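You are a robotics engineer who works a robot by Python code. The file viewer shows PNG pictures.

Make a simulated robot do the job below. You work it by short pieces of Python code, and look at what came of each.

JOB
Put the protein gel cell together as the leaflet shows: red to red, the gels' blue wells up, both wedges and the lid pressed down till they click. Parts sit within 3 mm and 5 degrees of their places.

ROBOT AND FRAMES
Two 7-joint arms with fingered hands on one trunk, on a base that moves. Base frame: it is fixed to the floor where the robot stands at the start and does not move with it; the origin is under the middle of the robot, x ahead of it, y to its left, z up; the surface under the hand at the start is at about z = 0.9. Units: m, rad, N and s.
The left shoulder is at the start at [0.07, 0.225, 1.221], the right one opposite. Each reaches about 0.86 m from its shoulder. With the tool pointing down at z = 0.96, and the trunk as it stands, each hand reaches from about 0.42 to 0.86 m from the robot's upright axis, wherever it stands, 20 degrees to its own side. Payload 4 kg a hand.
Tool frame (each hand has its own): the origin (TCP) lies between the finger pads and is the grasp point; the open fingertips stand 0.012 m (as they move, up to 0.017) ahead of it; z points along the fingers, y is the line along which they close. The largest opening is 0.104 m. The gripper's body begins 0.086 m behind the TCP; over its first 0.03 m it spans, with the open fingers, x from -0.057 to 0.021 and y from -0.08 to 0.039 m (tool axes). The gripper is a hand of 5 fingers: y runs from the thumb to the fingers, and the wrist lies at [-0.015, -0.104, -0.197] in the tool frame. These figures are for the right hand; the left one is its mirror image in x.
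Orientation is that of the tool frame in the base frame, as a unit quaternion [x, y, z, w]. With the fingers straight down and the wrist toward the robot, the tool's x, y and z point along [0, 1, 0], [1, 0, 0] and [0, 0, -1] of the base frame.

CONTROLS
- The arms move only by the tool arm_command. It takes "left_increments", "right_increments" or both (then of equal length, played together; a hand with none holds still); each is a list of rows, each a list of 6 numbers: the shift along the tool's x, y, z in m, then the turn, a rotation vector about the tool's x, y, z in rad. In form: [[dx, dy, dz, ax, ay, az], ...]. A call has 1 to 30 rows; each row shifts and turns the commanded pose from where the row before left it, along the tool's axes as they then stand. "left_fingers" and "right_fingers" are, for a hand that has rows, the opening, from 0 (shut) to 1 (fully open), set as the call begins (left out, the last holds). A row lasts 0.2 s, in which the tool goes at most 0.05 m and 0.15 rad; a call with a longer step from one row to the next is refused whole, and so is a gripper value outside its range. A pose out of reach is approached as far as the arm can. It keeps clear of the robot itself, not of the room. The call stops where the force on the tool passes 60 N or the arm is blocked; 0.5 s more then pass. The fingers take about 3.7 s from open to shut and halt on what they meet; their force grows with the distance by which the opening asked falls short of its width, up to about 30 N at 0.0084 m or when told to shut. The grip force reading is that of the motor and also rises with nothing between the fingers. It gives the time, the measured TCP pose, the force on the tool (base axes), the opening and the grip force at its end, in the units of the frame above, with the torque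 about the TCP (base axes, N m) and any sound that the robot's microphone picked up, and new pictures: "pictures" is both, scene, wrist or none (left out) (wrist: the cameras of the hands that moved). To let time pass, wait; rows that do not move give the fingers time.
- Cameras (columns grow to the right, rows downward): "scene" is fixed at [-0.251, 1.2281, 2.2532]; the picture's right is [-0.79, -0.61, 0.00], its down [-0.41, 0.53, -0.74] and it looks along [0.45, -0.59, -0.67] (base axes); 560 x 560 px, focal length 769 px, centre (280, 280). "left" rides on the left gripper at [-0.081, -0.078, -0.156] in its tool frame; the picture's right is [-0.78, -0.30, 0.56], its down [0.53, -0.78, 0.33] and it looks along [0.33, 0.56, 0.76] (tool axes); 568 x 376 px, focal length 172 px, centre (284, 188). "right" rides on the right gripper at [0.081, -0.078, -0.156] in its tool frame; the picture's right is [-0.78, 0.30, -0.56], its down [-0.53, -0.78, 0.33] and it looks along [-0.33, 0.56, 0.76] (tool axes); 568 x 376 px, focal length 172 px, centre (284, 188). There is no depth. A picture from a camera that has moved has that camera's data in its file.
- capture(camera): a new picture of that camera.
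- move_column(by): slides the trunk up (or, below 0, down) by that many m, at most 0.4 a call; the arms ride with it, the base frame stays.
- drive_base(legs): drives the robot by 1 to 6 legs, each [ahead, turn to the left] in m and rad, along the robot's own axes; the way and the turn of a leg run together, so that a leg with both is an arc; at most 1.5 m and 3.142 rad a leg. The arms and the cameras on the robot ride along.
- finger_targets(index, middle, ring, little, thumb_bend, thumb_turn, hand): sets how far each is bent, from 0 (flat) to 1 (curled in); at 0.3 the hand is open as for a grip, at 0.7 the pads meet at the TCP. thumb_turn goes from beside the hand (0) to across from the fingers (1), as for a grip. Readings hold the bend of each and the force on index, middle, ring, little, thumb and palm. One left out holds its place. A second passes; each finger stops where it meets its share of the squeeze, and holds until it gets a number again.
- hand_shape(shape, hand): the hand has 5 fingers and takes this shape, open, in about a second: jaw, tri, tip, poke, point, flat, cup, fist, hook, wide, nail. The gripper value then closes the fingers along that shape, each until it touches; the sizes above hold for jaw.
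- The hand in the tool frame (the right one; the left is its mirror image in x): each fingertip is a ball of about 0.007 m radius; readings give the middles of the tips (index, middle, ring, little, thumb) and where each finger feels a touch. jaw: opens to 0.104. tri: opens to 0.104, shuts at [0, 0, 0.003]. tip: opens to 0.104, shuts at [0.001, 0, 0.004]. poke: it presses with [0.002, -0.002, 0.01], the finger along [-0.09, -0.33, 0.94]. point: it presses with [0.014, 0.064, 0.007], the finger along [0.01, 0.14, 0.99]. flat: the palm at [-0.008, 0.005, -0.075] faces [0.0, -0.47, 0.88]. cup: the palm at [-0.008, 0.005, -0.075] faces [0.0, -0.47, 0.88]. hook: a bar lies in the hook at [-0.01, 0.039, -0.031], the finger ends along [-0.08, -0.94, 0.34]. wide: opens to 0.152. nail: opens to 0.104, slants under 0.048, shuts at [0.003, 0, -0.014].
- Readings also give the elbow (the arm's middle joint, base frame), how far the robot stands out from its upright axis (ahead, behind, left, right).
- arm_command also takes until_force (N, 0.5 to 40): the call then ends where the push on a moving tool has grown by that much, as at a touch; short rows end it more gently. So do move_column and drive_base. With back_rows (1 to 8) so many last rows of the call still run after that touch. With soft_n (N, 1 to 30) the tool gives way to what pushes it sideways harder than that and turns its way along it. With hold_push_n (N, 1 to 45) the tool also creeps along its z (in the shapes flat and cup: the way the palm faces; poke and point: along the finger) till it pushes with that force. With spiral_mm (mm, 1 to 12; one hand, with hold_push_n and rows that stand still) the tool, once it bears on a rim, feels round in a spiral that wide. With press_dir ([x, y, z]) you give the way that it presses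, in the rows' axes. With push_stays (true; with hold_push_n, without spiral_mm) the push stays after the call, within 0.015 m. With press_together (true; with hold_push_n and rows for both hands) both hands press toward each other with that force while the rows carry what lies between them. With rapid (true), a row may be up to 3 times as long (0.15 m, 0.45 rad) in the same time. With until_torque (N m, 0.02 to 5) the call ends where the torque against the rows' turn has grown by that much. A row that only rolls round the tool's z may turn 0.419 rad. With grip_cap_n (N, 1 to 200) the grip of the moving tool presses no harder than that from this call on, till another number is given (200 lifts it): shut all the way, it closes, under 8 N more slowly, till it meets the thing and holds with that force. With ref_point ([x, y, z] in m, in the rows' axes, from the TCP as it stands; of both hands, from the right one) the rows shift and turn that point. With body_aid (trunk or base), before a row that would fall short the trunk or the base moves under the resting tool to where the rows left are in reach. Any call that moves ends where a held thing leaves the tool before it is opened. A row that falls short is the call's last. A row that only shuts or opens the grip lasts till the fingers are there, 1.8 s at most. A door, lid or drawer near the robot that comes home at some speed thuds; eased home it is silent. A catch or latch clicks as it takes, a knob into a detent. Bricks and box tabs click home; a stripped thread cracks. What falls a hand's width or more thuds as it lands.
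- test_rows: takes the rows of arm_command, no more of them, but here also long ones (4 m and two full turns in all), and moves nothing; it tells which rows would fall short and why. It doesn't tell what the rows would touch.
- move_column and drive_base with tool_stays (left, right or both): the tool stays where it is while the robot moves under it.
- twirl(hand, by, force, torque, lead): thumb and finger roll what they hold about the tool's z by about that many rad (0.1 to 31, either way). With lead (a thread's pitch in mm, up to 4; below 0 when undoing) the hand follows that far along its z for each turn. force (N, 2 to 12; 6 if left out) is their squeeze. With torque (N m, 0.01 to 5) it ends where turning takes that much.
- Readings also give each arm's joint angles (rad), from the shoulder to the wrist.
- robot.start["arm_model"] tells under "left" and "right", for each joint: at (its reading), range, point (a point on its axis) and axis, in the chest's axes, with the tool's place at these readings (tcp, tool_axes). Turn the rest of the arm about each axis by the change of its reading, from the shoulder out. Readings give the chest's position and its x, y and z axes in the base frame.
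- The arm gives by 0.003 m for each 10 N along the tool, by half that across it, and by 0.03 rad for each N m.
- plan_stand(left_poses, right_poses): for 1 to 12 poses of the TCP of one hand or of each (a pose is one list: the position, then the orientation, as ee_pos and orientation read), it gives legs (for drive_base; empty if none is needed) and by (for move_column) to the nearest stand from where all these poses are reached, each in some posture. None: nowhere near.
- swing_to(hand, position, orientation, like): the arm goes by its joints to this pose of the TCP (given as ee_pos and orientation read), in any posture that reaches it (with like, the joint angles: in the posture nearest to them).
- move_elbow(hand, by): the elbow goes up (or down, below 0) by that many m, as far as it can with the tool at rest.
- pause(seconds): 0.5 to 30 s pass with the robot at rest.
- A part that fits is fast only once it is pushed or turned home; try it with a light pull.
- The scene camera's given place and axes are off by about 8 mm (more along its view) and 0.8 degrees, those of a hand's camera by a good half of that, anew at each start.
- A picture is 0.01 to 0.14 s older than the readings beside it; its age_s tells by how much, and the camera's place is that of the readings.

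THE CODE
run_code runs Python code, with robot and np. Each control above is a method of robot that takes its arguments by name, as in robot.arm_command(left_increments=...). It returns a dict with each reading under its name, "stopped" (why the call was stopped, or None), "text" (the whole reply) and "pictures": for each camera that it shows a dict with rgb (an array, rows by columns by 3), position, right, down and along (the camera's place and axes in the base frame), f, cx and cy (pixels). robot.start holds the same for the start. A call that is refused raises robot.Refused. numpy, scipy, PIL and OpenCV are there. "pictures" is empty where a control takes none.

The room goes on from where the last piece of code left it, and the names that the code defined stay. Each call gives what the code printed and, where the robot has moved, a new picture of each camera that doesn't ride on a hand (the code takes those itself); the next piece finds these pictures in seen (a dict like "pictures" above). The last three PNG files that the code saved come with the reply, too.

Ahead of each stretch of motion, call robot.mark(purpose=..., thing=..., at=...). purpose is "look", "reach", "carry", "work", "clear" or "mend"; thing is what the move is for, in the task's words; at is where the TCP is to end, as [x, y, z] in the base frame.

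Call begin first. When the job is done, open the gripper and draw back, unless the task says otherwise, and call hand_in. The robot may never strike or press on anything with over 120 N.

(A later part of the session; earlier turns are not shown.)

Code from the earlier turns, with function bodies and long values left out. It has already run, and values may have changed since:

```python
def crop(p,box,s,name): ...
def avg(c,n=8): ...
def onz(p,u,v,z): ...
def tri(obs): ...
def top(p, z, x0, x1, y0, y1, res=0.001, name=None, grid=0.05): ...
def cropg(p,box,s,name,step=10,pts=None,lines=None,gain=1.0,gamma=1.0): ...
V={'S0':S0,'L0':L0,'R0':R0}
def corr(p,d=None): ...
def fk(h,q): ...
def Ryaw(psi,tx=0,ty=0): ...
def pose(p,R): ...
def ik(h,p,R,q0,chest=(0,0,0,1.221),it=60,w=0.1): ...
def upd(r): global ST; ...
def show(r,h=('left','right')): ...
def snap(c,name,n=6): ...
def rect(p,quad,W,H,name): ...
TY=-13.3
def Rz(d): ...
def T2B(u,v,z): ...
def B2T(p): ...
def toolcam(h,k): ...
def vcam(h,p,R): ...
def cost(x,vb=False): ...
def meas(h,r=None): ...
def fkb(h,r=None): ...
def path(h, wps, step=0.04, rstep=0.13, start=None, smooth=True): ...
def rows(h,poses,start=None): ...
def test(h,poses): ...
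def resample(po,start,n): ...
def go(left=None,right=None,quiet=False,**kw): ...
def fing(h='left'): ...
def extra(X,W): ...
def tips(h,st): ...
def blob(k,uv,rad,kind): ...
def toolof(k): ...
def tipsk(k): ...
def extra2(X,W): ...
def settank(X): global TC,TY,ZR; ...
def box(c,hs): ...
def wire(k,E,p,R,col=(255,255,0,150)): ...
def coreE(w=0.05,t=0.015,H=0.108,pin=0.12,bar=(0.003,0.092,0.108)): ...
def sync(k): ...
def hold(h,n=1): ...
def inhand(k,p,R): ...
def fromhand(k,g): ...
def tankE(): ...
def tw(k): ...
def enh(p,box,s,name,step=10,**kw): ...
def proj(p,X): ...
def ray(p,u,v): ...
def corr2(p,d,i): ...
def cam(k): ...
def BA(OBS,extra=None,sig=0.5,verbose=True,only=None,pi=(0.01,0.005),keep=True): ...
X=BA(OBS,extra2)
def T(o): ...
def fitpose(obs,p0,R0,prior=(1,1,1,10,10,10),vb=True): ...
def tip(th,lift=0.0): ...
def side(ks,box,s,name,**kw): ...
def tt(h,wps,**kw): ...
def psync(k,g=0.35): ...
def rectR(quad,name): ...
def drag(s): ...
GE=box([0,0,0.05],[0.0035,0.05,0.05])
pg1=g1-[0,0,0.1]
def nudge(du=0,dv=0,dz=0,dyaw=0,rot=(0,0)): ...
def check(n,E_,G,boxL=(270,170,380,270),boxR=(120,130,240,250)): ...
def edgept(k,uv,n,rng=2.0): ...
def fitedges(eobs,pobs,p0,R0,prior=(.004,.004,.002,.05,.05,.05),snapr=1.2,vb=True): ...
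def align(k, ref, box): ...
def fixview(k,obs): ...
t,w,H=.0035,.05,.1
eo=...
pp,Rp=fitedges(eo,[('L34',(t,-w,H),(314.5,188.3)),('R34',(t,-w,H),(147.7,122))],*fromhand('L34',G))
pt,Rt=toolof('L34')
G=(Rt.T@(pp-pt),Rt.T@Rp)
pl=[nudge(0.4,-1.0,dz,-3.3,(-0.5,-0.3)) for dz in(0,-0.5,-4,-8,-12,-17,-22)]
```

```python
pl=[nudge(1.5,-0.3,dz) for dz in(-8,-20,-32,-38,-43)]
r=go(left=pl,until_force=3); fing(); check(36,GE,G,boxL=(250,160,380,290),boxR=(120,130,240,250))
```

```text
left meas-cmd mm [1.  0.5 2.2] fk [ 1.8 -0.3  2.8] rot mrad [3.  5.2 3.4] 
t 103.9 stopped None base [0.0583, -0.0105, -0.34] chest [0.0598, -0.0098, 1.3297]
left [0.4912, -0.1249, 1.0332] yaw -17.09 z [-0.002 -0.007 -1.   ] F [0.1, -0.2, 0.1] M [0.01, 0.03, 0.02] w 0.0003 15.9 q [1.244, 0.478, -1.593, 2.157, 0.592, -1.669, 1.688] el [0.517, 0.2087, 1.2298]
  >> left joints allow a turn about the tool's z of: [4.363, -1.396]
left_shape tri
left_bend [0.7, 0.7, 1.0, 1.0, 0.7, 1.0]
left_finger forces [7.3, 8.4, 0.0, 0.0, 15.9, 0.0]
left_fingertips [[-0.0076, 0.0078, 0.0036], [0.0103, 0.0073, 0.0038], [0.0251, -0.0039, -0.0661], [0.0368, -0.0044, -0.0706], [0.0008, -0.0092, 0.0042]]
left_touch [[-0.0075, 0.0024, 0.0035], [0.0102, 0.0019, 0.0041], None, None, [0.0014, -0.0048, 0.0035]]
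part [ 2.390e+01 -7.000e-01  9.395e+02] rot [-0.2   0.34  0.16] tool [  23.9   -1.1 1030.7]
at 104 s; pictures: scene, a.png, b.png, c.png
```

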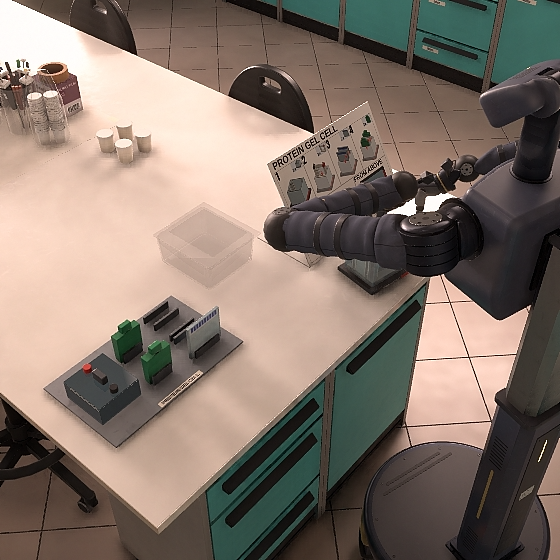

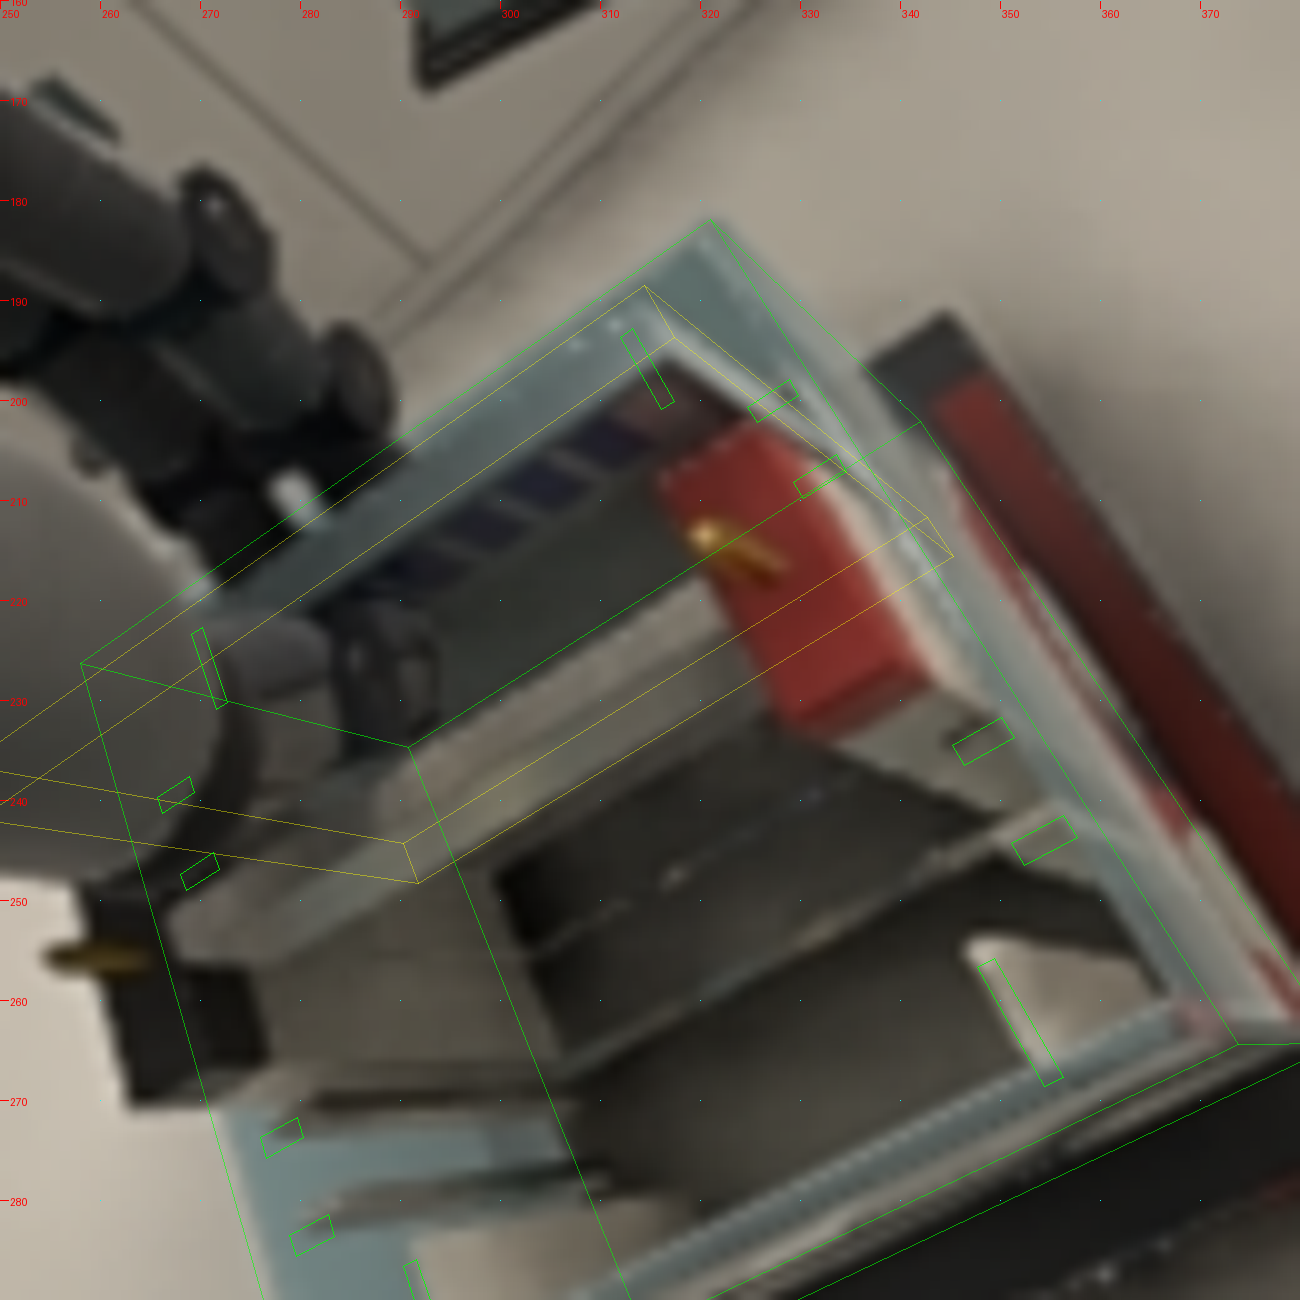

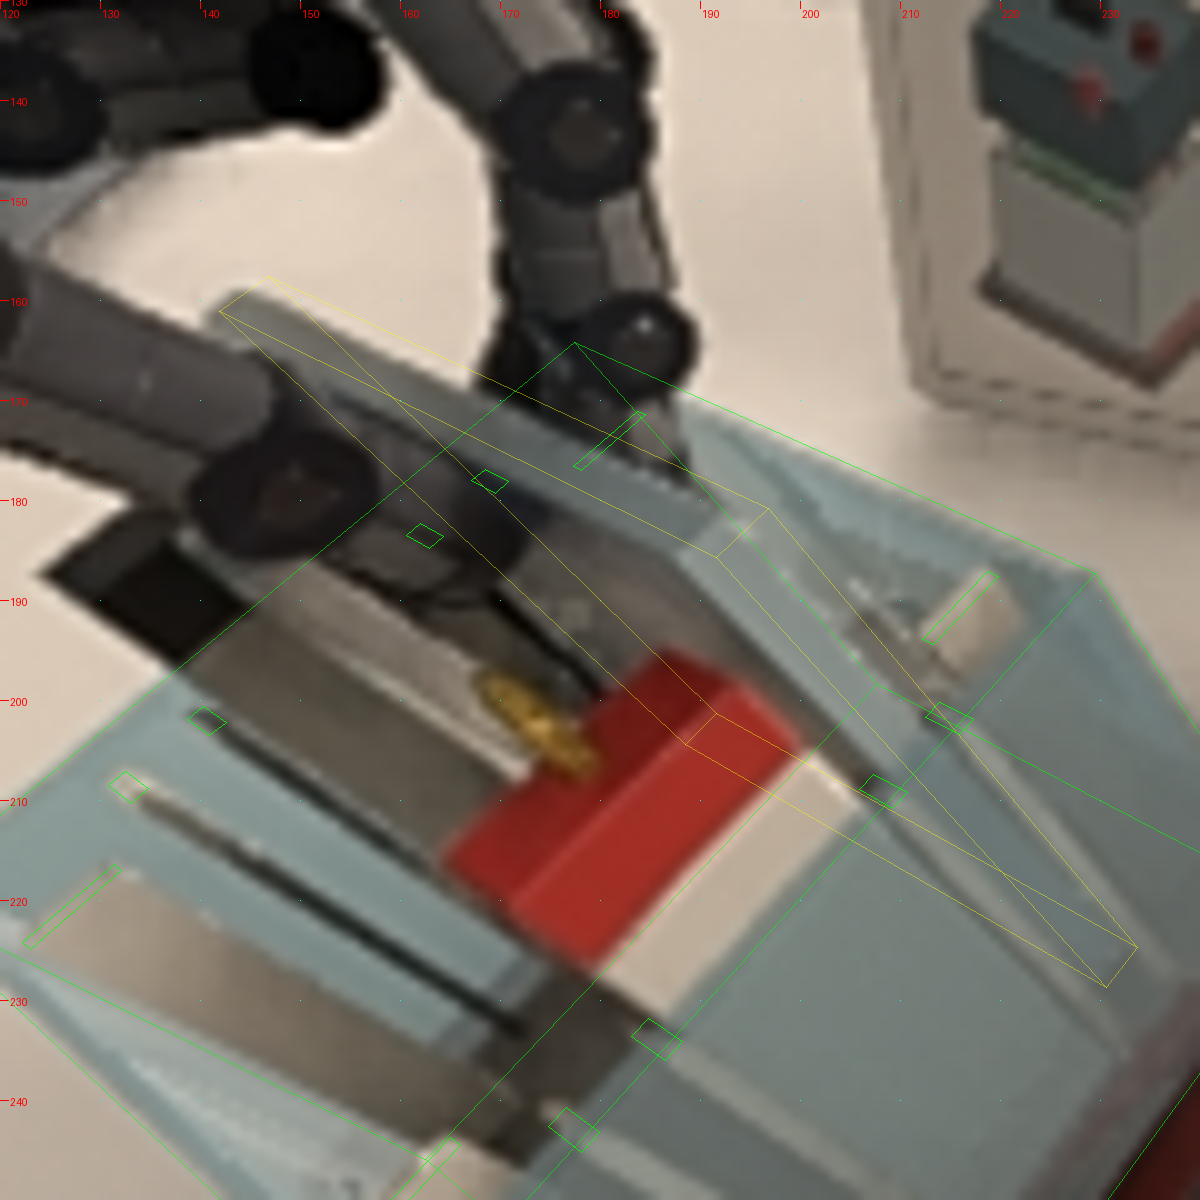

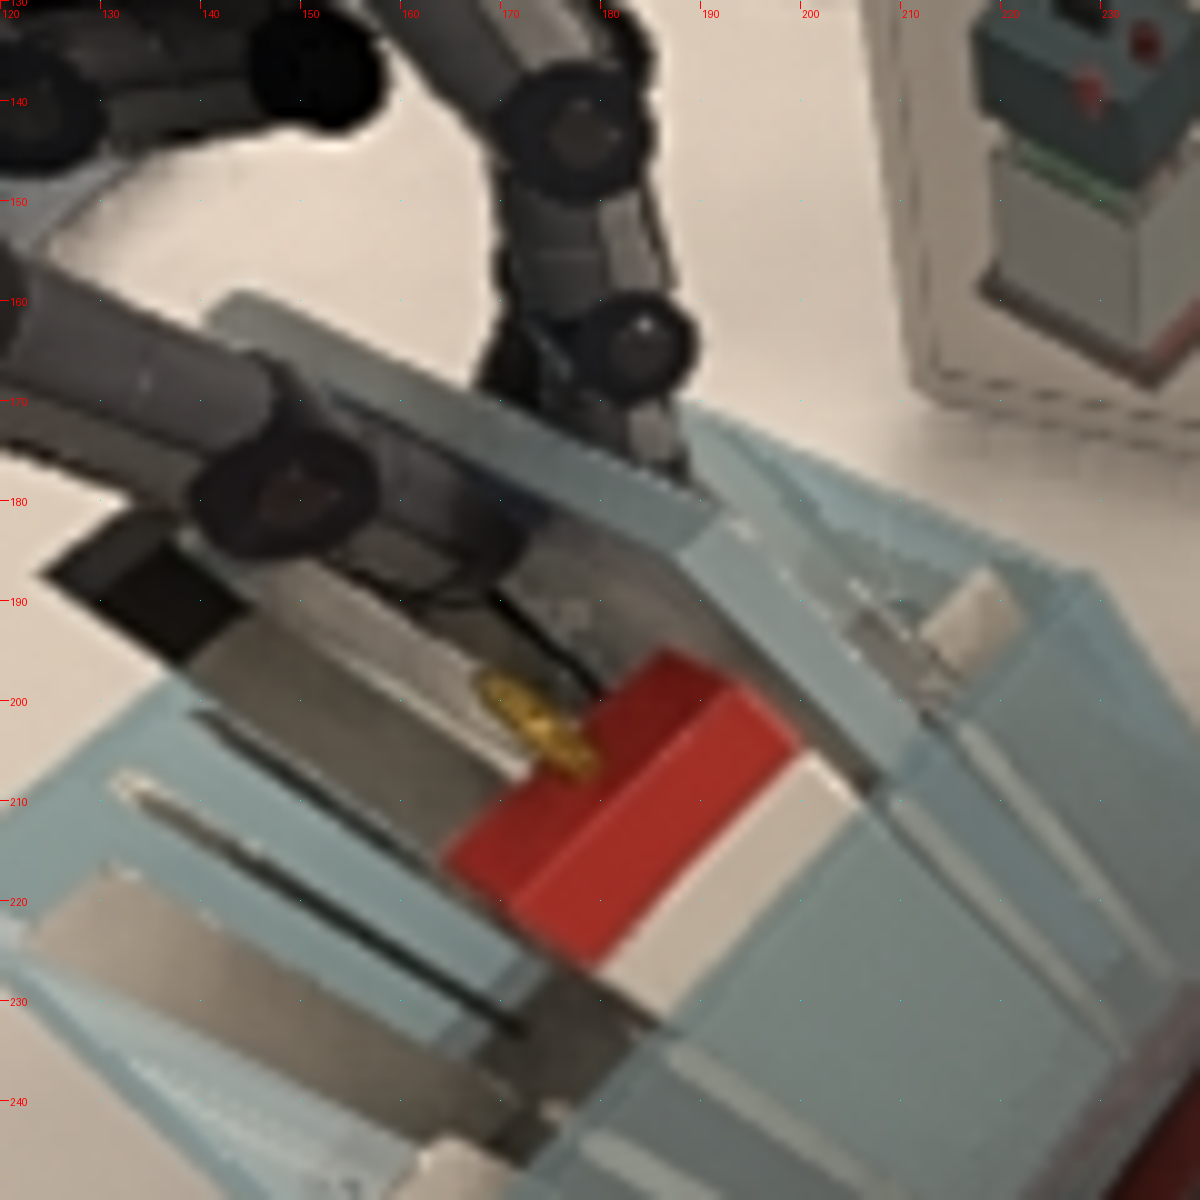

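```python
robot.mark(purpose='clear',thing='gel',at=list(T2B(0.026,0,1.075)))
r=go(left=[nudge(1,0,0),nudge(2.5,0,0),nudge(2.5,0,0)],left_fingers=0.125); fing()
R37=snap('right','R37'); align('R37','R3',(195,235,255,305))
cropg(R37,(110,140,250,270),9,'a.png',lines=wire('R37',GE,T2B(0.023,0,0.923),Rz(TY)))
```

```text
left meas-cmd mm [ 0.9 -2.1  1.4] fk [ 2.3 -0.4  2.5] rot mrad [1.4 4.  0.6] 
t 104.9 stopped None base [0.0583, -0.0105, -0.34] chest [0.0599, -0.0099, 1.3298]
left [0.4936, -0.1281, 1.0324] yaw -17.25 z [-0.001 -0.008 -1.   ] F [0.7, -1.2, -0.5] M [0.02, 0.0, 0.0] w 0.0133 0.0 q [1.244, 0.48, -1.592, 2.15, 0.59, -1.662, 1.682] el [0.517, 0.2087, 1.2298]
  >> left joints allow a turn about the tool's z of: [4.363, -1.396]
left_shape tri
left_bend [0.65, 0.66, 0.99, 1.0, 0.65, 1.0]
left_finger forces [0.1, 0.0, 0.1, 0.0, 0.5, 0.0]
left_fingertips [[-0.0072, 0.0124, 0.0043], [0.0097, 0.0125, 0.0041], [0.0247, -0.0052, -0.0608], [0.0372, -0.0075, -0.0681], [0.0013, -0.0151, 0.0033]]
left_touch [None, None, None, None, [-0.0026, -0.0231, 0.005]]
shift [0.22 0.1 ] 0.987
at 105 s; pictures: scene, a.png
```

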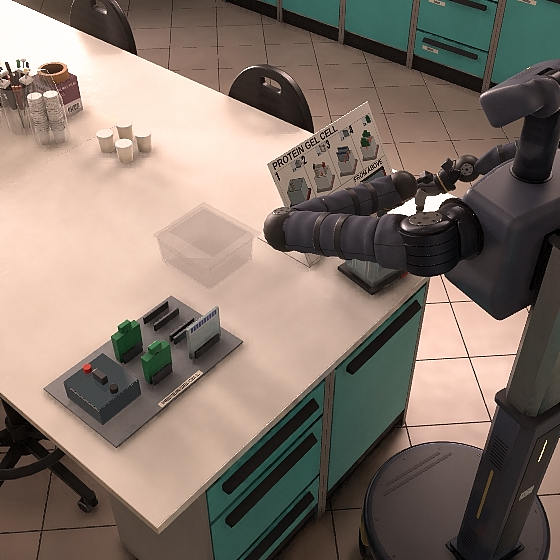

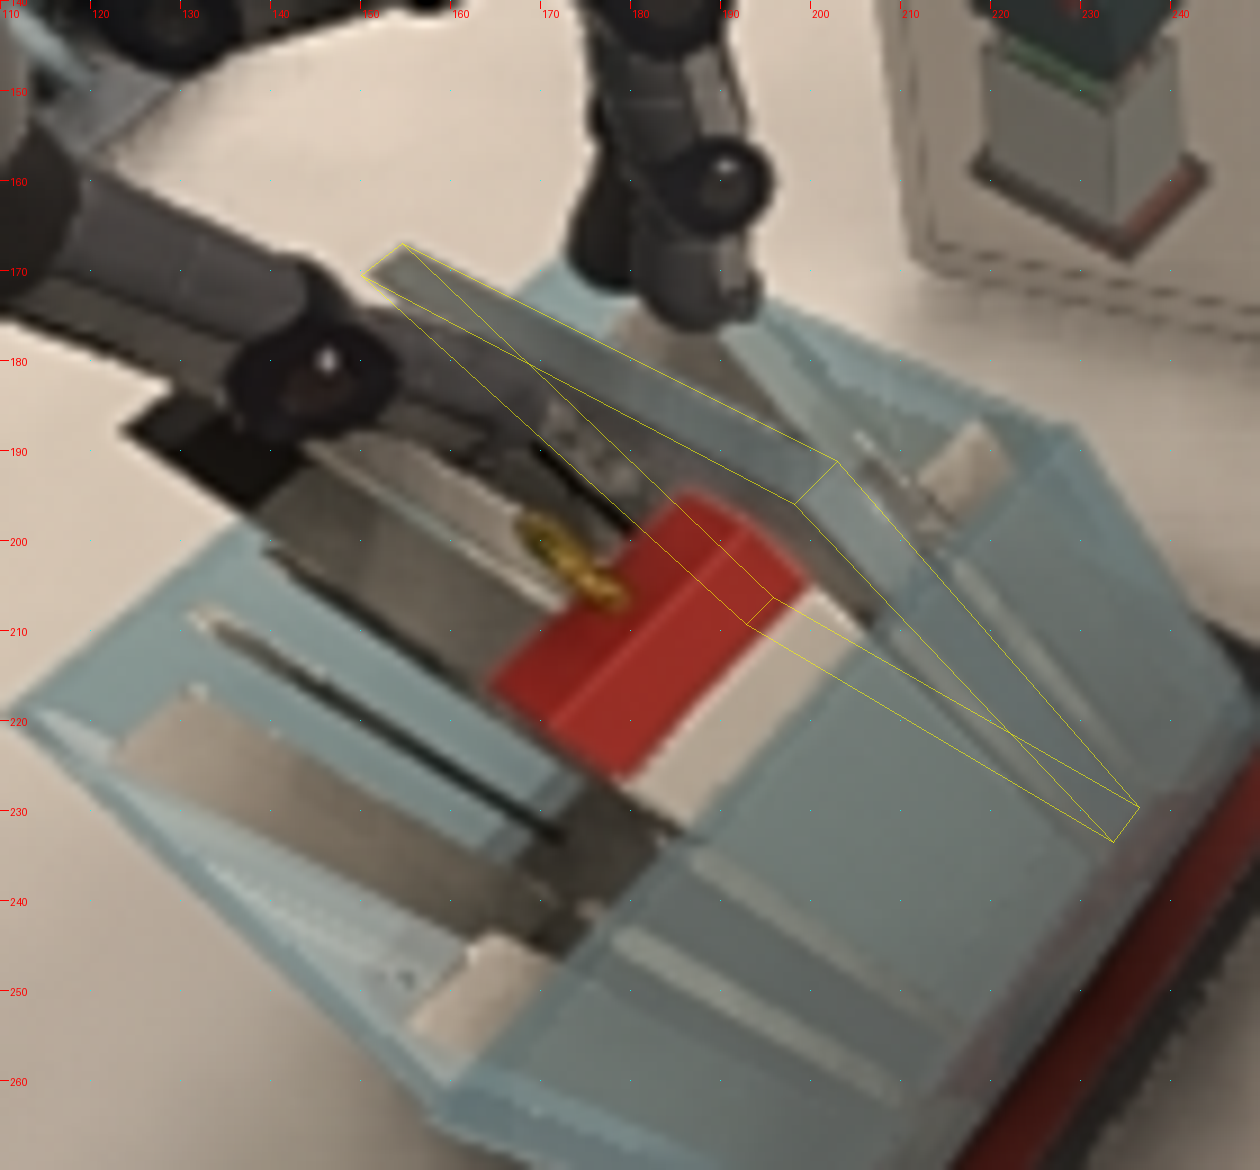

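```python
r=go(left=[nudge(1.5,0,3),nudge(2,0,18),nudge(2,0,40)],quiet=True); print(r['stopped'])
snap('left','tmp',2); psync('tmp',0.5)
pg=np.array([0.6412,0.3562,0.9975]); Rg=Ryaw(-2.9)
robot.mark(purpose='reach',thing='gel',at=list(pg))
pl=path('left',[(T2B(0.035,0.06,1.085),Ryaw(TY)),([0.60,0.20,1.075],Ryaw(-6)),(pg+[-0.003,-0.015,0.045],Rg),(pg+[0,0,0.022],Rg)],step=0.04)+[(pg+[0,0,0.008],Rg),(pg,Rg)]
if tt('left',pl):
    r=go(left=pl,left_fingers=0.26); fing()
    L38=snap('left','L38'); print(toolof('L38')[0])
    cropg(L38,(240,170,420,330),7,'a.png',lines=wire('L38',GE,pg1,Rz(-2.9)))
```

```text
left meas-cmd mm [ 0.7 -0.4  3.1] fk [ 1.5 -0.   4.3] rot mrad [1.4 4.  0.6] 
None
every row is in reach
left meas-cmd mm [ 0.1 -1.4  0.5] fk [ 1.9 -0.8  0.9] rot mrad [-1.4 -1.4 -5.9] 
t 109.6 stopped None base [0.0583, -0.0105, -0.34] chest [0.0604, -0.0095, 1.3275]
left [0.6413, 0.3548, 0.998] yaw -3.24 z [ 0.001 -0.001 -1.   ] F [0.0, -0.2, -1.1] M [-0.02, -0.01, 0.0] w 0.0281 0.0 q [1.138, 1.709, -1.616, 1.868, 0.96, -0.569, 0.833] el [0.2915, 0.4952, 1.3371]
  >> left joints allow a turn about the tool's z of: [0.175, -2.618]
left_shape tri
left_bend [0.59, 0.59, 0.95, 0.96, 0.59, 1.0]
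left_finger forces [0.0, 0.0, 0.0, 0.1, 0.0, 0.1]
left_fingertips [[-0.0088, 0.0211, 0.0039], [0.0098, 0.0209, 0.0051], [0.0249, -0.0073, -0.0561], [0.036, -0.0081, -0.0604], [0.0, -0.022, 0.0037]]
[0.6428211  0.35569906 0.99770496]
at 110 s; pictures: scene, a.png
```

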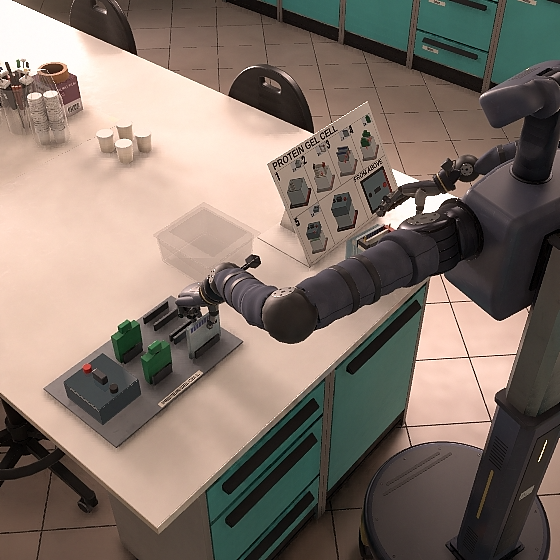

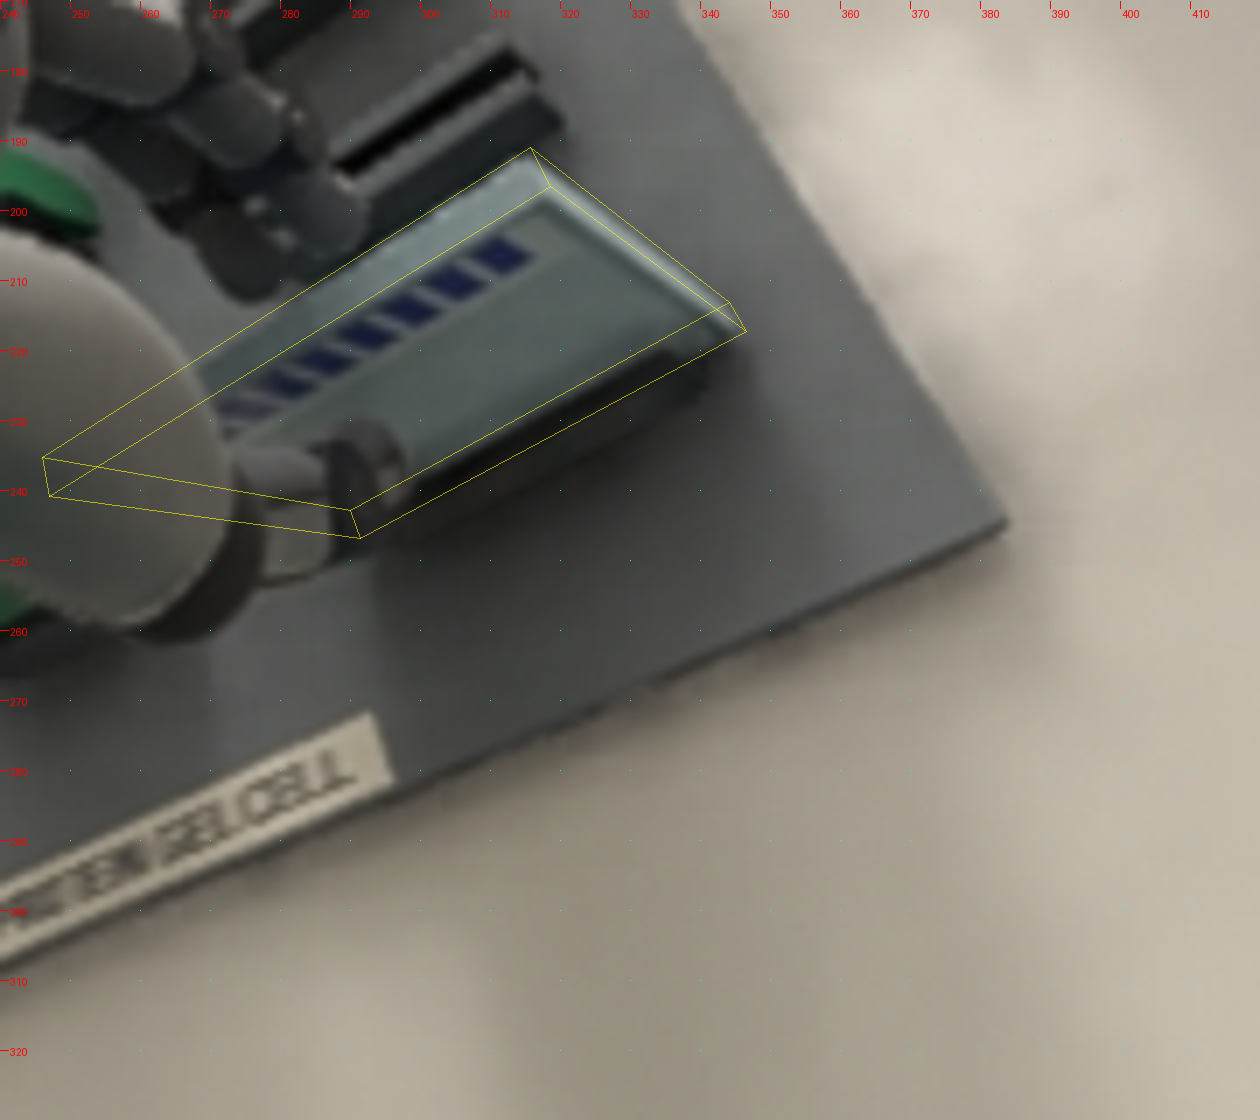

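```python
pg=pg+[-0.0012,0.0003,0]
r=go(left=[(pg,Rg)],left_fingers=0.0,grip_cap_n=13); 
if r['left_gripper_force']<10 or r['left_gripper_width']>0.006: r=go(left=hold('left',1),left_fingers=0.0)
fing(); L39=snap('left','L39')
if r['left_finger forces'][4]>9:
    robot.mark(purpose='carry',thing='gel',at=list(T2B(-0.023,0,1.03)))
    r=go(left=[(pg+[0,0,dz],Rg) for dz in(0.006,0.016,0.028)]); fing()
L40=snap('left','L40')
side(['L39','L40'],(255,170,365,265),6,'a.png',lines=wire('L40',GE,*fromhand('L40',G)))
```

```text
left meas-cmd mm [ 0.8 -1.3  0.2] fk [ 1.7 -0.4 -0.1] rot mrad [-1.4 -1.4 -0.3] 
t 110.3 stopped None base [0.0583, -0.0105, -0.34] chest [0.0602, -0.0095, 1.3274]
left [0.6408, 0.3552, 0.9977] yaw -2.92 z [ 0.001 -0.001 -1.   ] F [-0.3, -0.6, -0.6] M [0.03, -0.01, 0.0] w 0.0157 0.0 q [1.136, 1.71, -1.618, 1.871, 0.949, -0.572, 0.85] el [0.2915, 0.4952, 1.3371]
  >> left joints allow a turn about the tool's z of: [0.175, -2.618]
left meas-cmd mm [ 1.2 -1.5  0.4] fk [ 2.4 -1.   0.2] rot mrad [-1.4 -1.4  2.5] 
t 111.2 stopped None base [0.0583, -0.0105, -0.34] chest [0.0604, -0.0097, 1.3274]
left [0.6412, 0.355, 0.9979] yaw -2.75 z [ 0.001 -0.001 -1.   ] F [-0.2, -0.1, -0.2] M [0.03, 0.0, -0.05] w 0.0019 12.8 q [1.136, 1.709, -1.616, 1.871, 0.949, -0.574, 0.85] el [0.2915, 0.4952, 1.3371]
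  >> left joints allow a turn about the tool's z of: [0.175, -2.618]
left_shape tri
left_bend [0.7, 0.7, 0.96, 0.97, 0.67, 1.0]
left_finger forces [3.9, 6.7, 0.0, 0.0, 10.3, 0.0]
left_fingertips [[-0.0071, 0.0056, 0.003], [0.0086, 0.0056, 0.004], [0.0245, -0.0068, -0.0569], [0.0353, -0.0091, -0.0626], [0.0, -0.0108, 0.0026]]
left_touch [[-0.0086, 0.0015, 0.0043], [0.0094, 0.0008, 0.005], None, None, [-0.0005, -0.0057, 0.0033]]
left meas-cmd mm [-1.2 -0.4  0.3] fk [0.8 1.7 0.1] rot mrad [ 1.4 -1.4  2.5] 
t 112.4 stopped None base [0.0583, -0.0105, -0.34] chest [0.0604, -0.0096, 1.3274]
left [0.6388, 0.3561, 1.0258] yaw -2.75 z [ 0.001  0.001 -1.   ] F [0.7, -0.2, -0.1] M [-0.06, 0.01, -0.01] w 0.0028 13.0 q [1.152, 1.752, -1.553, 1.904, 1.042, -0.634, 0.763] el [0.2787, 0.501, 1.3445]
  >> left joints allow a turn about the tool's z of: [0.175, -2.618]
left_shape tri
left_bend [0.7, 0.7, 1.0, 1.0, 0.67, 1.0]
left_finger forces [5.6, 7.0, 0.0, 0.0, 12.7, 0.0]
left_fingertips [[-0.0086, 0.0056, 0.0031], [0.0086, 0.0056, 0.004], [0.0249, -0.0061, -0.0644], [0.0363, -0.0063, -0.0702], [0.0, -0.0108, 0.0026]]
left_touch [[-0.0089, 0.0011, 0.0027], [0.0098, 0.0007, 0.004], None, None, [0.0005, -0.0053, 0.0036]]
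at 112 s; pictures: scene, a.png
```

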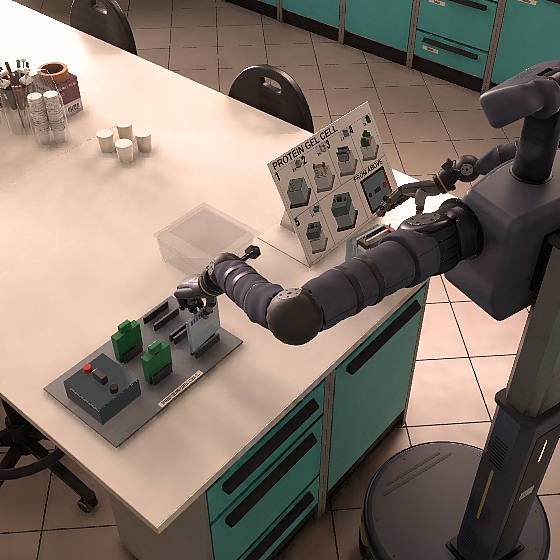

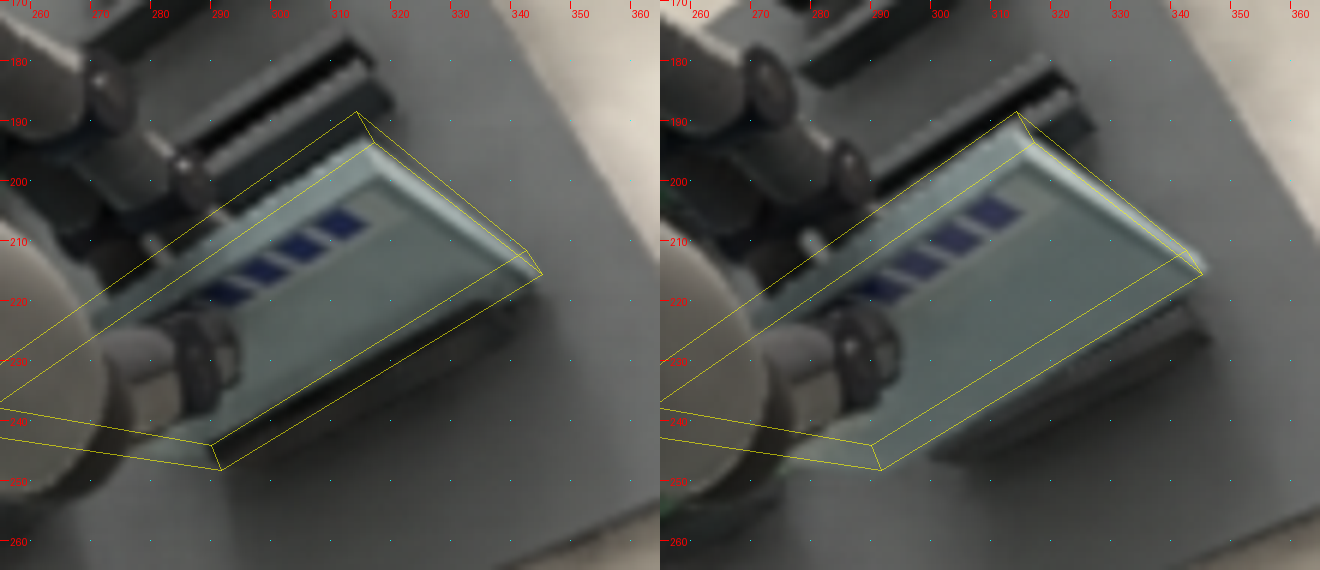

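```python
psync('L40'); Rt_=Ryaw(TY-3.3)
wps=[([0.62,0.28,1.026],Ryaw(-4.5)),([0.565,0.19,1.026],Ryaw(-9)),(T2B(-0.005,0.23,1.04),Ryaw(-14)),(T2B(-0.028,0.155,1.095),Rt_),(T2B(-0.033,0.10,1.11),Rt_),(T2B(-0.031,0.03,1.108),Rt_),(T2B(-0.0275,0,1.102),Rt_)]
pl=path('left',wps,step=0.02); print(len(pl))
if tt('left',pl):
    r=go(left=pl); fing()
    L41=snap('left','L41');R41=snap('right','R41'); align('R41','R3',(205,245,255,305))
    cropg(L41,(255,165,400,290),8,'a.png');cropg(R41,(0,95,220,265),5.6,'b.png');cropg(R41,(0,95,220,265),5.6,'c.png',lines=wire('R41',GE,*fromhand('L41',G))+tw('R41'))
    print(B2T(fromhand('L41',G)[0]),B2T(toolof('L41')[0]))
```

```text
27
left hand would fall short: row 16, 17, 18, 19 (row 16: joint 4 at its end (1 is at the shoulder); short by 0.022 m and 0.017 rad; another posture of the arm reaches the last pose; with body_aid the robot looks for a place from which the rows are in reach)
at 112 s; pictures: scene
```

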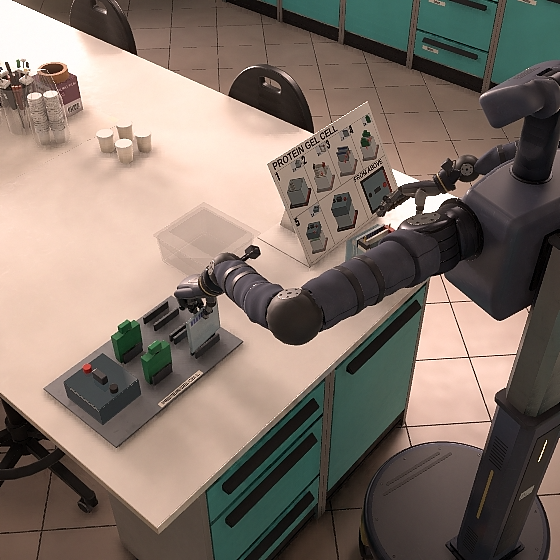

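```python
for a in(0,1):
    wps=[([0.63,0.28,1.026],Ryaw(-6)),([0.60,0.19,1.026],Ryaw(-15)),(T2B(0.035+a*.01,0.23,1.04),Ryaw(-25-a*3)),(T2B(0.005+a*.01,0.155,1.095),Ryaw(-30-a*5)),(T2B(-0.018+a*0.004,0.10,1.108),Ryaw(-28-a*4)),(T2B(-0.030,0.04,1.106),Ryaw(-20)),(T2B(-0.0275,0,1.102),Rt_)]
    pl=path('left',wps,step=0.02); print(len(pl))
    # clearance of the gel from the core's near corner
    cl=[]
    for p_,R_ in pl:
        pp_=p_+R_@G[0]; Rr=R_@G[1]; q=B2T(pp_+np.linspace(-.05,.05,21)[:,None]*Rr[:,1]); cl.append(np.hypot(np.maximum(0,np.abs(q[:,0])-0.015),np.maximum(0,np.abs(q[:,1])-0.05)).min()-0.0035)
    print(np.round(np.array(cl[-10:])*1e3,1))
    ok=tt('left',pl)
    if ok: break
if ok and min(cl)>0.007:
    r=go(left=pl); fing()
    L41=snap('left','L41');R41=snap('right','R41'); align('R41','R3',(205,245,255,305))
    cropg(L41,(255,165,400,290),8,'a.png');cropg(R41,(0,95,220,265),5.6,'b.png');cropg(R41,(0,95,220,265),5.6,'c.png',lines=wire('R41',GE,*fromhand('L41',G))+tw('R41'))
    print(B2T(fromhand('L41',G)[0]),B2T(toolof('L41')[0]))
```

```text
27
[67.4 51.  33.5 16.7  9.1  9.5 10.7 11.2 10.7  9. ]
every row is in reach
left meas-cmd mm [ 1.4 -0.5  0.3] fk [-0.  -0.5  0.3] rot mrad [ 1.6  1.2 -2.9] 
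t 118.4 stopped None base [0.0583, -0.0105, -0.34] chest [0.0582, -0.0101, 1.327]
left [0.4442, -0.1135, 1.1023] yaw -17.25 z [-0.001  0.002 -1.   ] F [0.4, -0.2, -1.2] M [0.01, 0.04, 0.0] w 0.0039 12.9 q [1.492, 0.421, -1.609, 2.335, 0.862, -1.799, 1.887] el [0.5284, 0.1834, 1.301]
  >> left joints allow a turn about the tool's z of: [4.712, -1.047]
left_shape tri
left_bend [0.7, 0.71, 1.0, 1.0, 0.67, 1.0]
left_finger forces [4.9, 7.8, 0.0, 0.0, 12.8, 0.0]
left_fingertips [[-0.0078, 0.0071, 0.0034], [0.0118, 0.0044, 0.0029], [0.0251, -0.0047, -0.0653], [0.0369, -0.0046, -0.0707], [0.0016, -0.0107, 0.0032]]
left_touch [[-0.0077, 0.0023, 0.0025], [0.0106, 0.0003, 0.0035], None, None, [0.0035, -0.0055, 0.0032]]
shift [0.42 0.21] 0.967
[-2.70682090e-02  7.08574043e-04  1.01043648e+00] [-2.69297183e-02 -7.01683612e-04  1.10162775e+00]
at 118 s; pictures: scene, a.png, b.png, c.png
```

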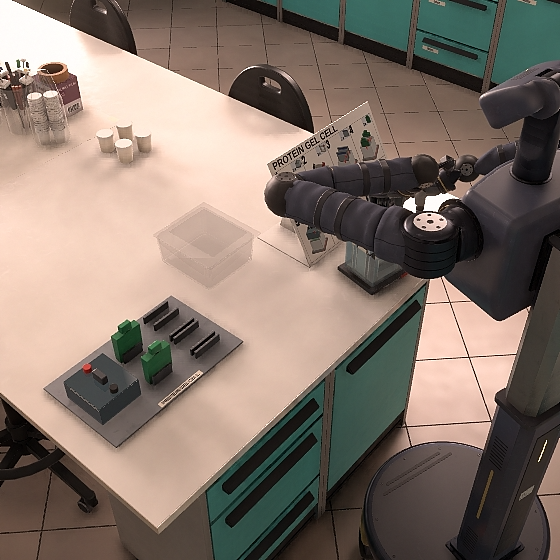

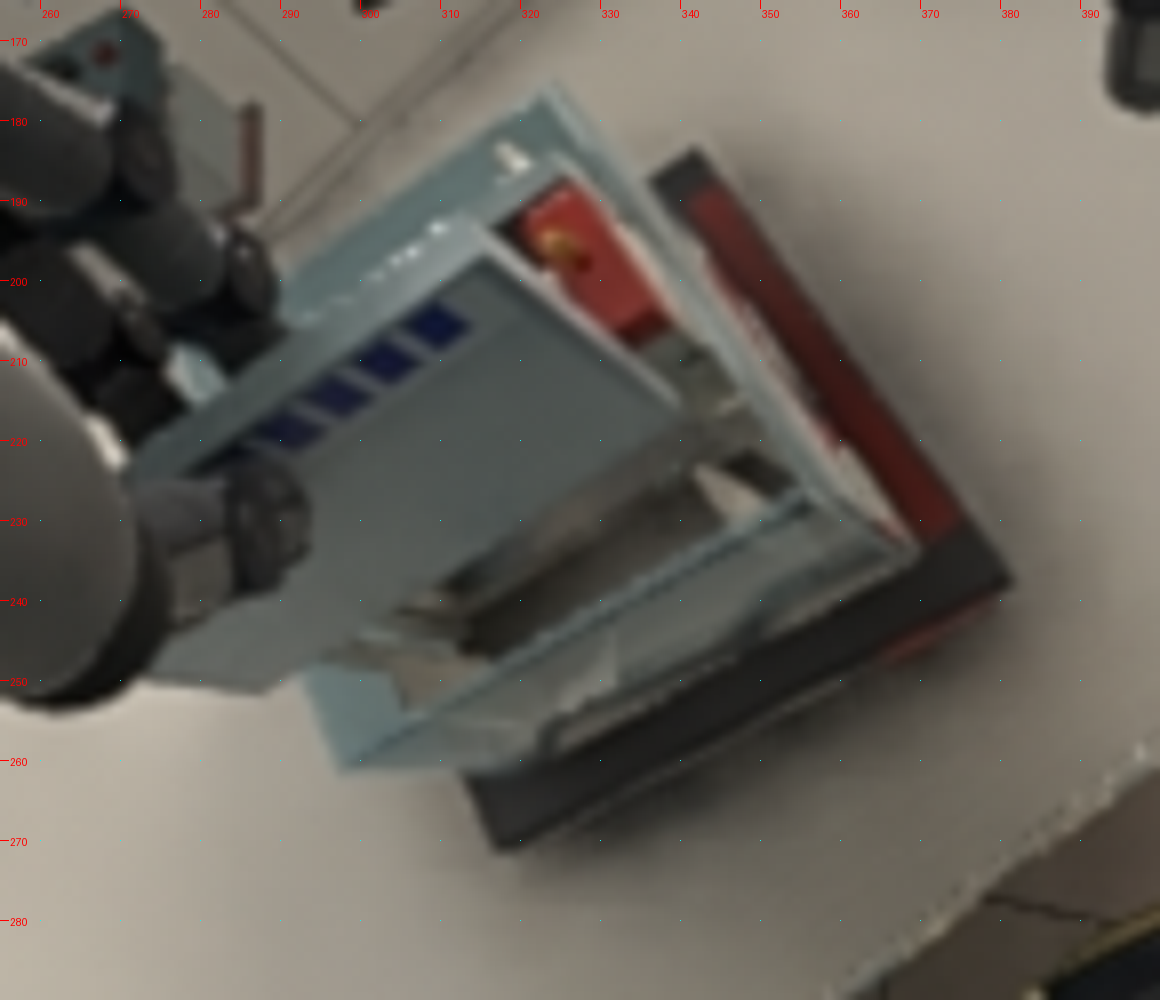

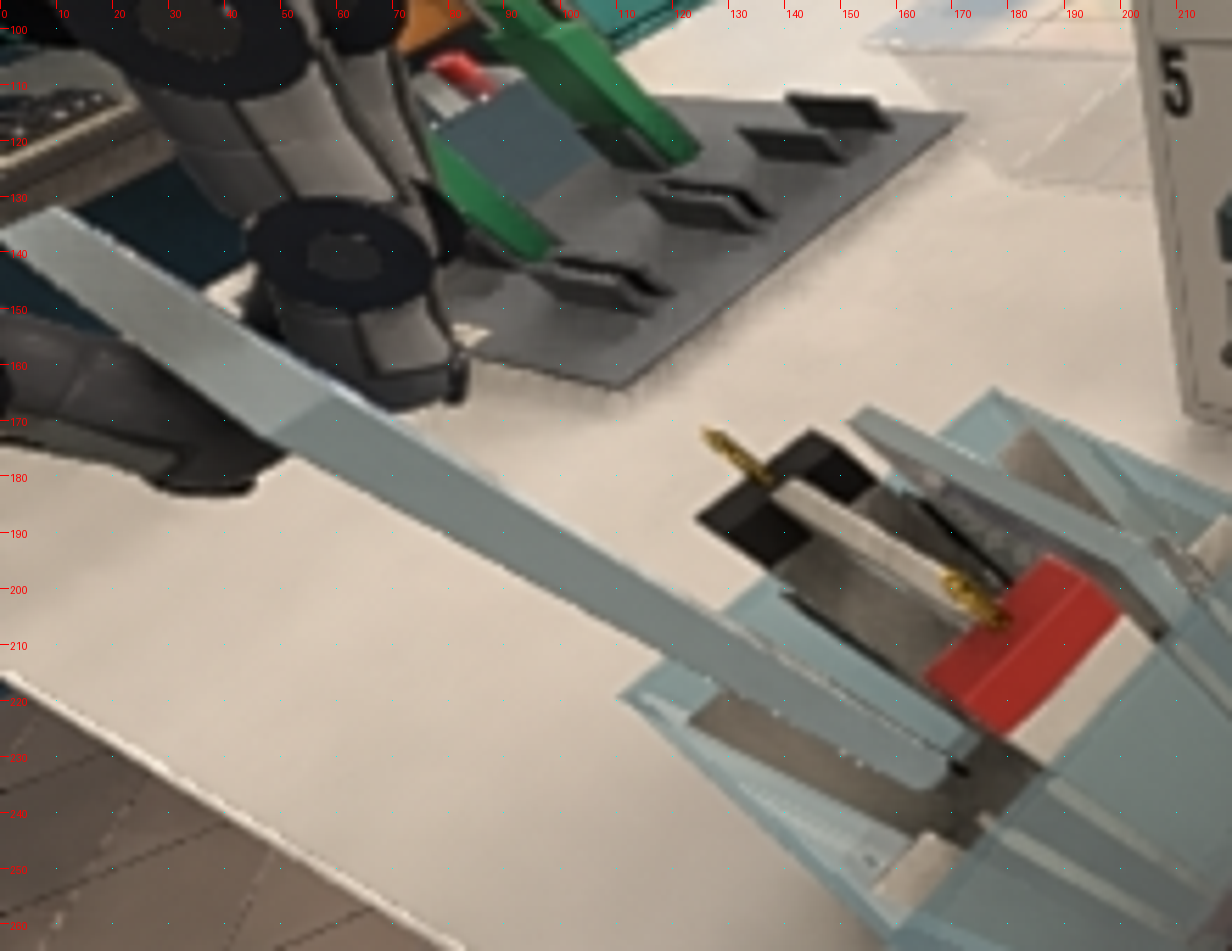

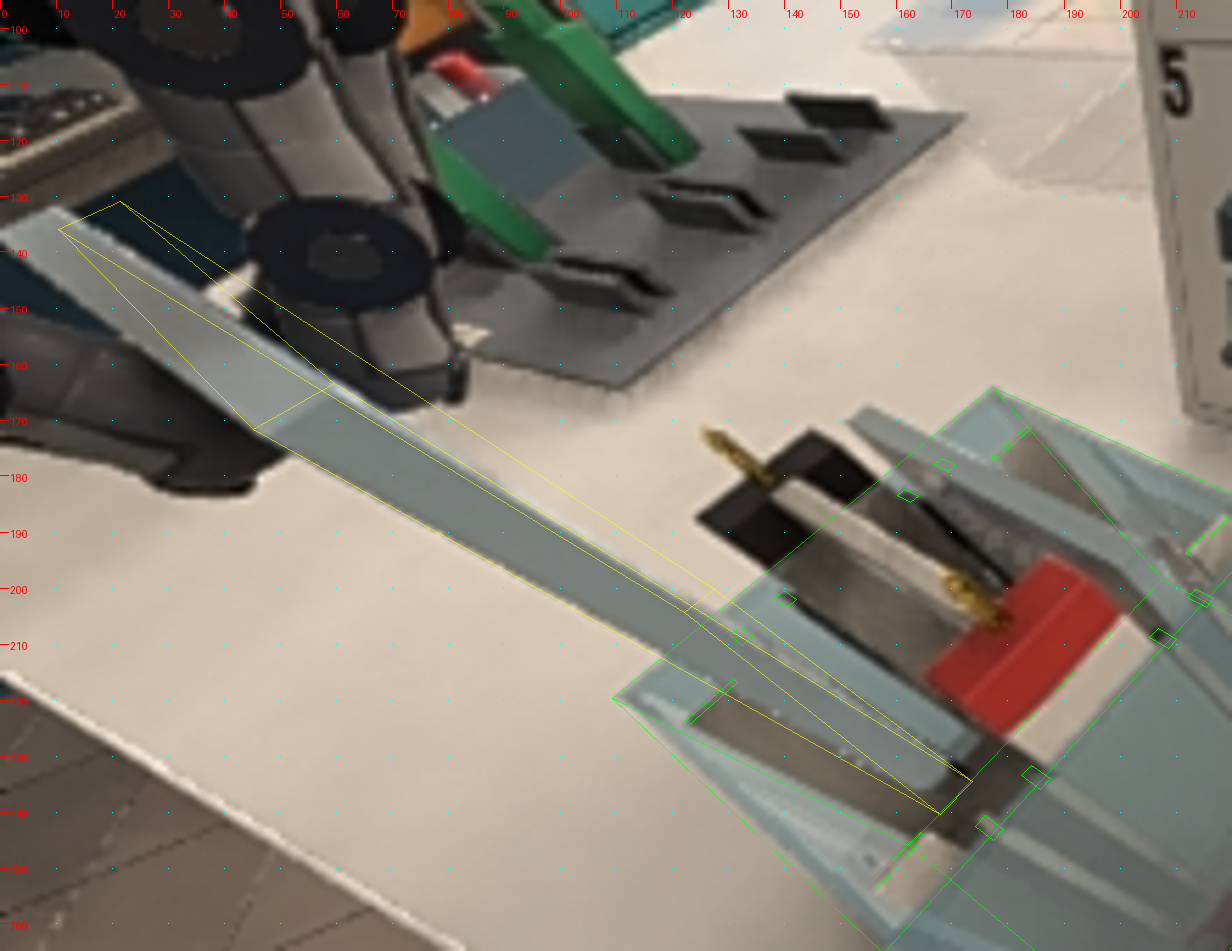

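```python
fixview('L41',[(X['rimFR'],(324.2,175)),(X['rimNL'],(297.2,261.8)),(X['baseFR'],(342.2,183))])
eo=[('R41',(-t,-w,0),(-t,-w,H),[(60,180.7),(85,194.5),(110,208),(138,224)]),('R41',(t,-w,0),(t,-w,H),[(90,184),(110,196.3),(120,202.5)]),
('R41',(t,w,H),(t,-w,H),[(20,138.3),(30,145),(52,159)]),('R41',(-t,w,H),(-t,-w,H),[(8,144.5),(20,153),(35,164.5)]),('R41',(-t,-w,0),(t,-w,0),[(167.5,234)]),('R41',(-t,w,H),(t,w,H),[(5,134.5)]),('R41',(-t,-w,H),(t,-w,H),[(54,169)]),
('L41',(t,-w,0),(t,-w,H),[(324,199),(330,204)]),('L41',(-t,-w,0),(-t,-w,H),[(322,202),(330,208),(336,213)]),('L41',(-t,w,0),(-t,w,H),[(277,250),(284,251.3)]),('L41',(t,w,H),(t,-w,H),[(275,219),(286,210)]),('L41',(-t,w,0),(-t,-w,0),[(314,235.7),(306,240)])]
pp,Rp=fitedges(eo,[('L41',(-t,w,0),(288,252))],*fromhand('L41',G),prior=(.006,.006,.003,.08,.08,.08))
cropg(R41,(0,95,220,265),5.6,'c.png',lines=wire('R41',GE,pp,Rp)+tw('R41'));cropg(L41,(255,165,400,290),8,'a.png',lines=wire('L41',GE,pp,Rp)+tw('L41'));
```

```text
L41 [-0.0004  0.0007 -0.0001 -0.0007 -0.0003  0.0001] [-0.4 -0.3  0.1  0.2  0.1  0.5]
tank frame [-28.8, 7.8, 1010.7] rot [ 2.69 -0.25  2.41] sd [0.3 0.3 0.2] [0.16 0.18 0.15] res [0.1, 0.0, 0.1, -0.0, -0.4, -0.2, -0.2, -0.7, -0.7, -0.7, 0.4, 0.4, 0.2, -0.7, 0.3, 0.1, 0.4, 0.0, -0.8, 1.1, 1.2, -0.6, -0.5, 0.2, 0.2, -0.6, -0.3, 0.8, -0.1]
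at 118 s; pictures: c.png, a.png
```

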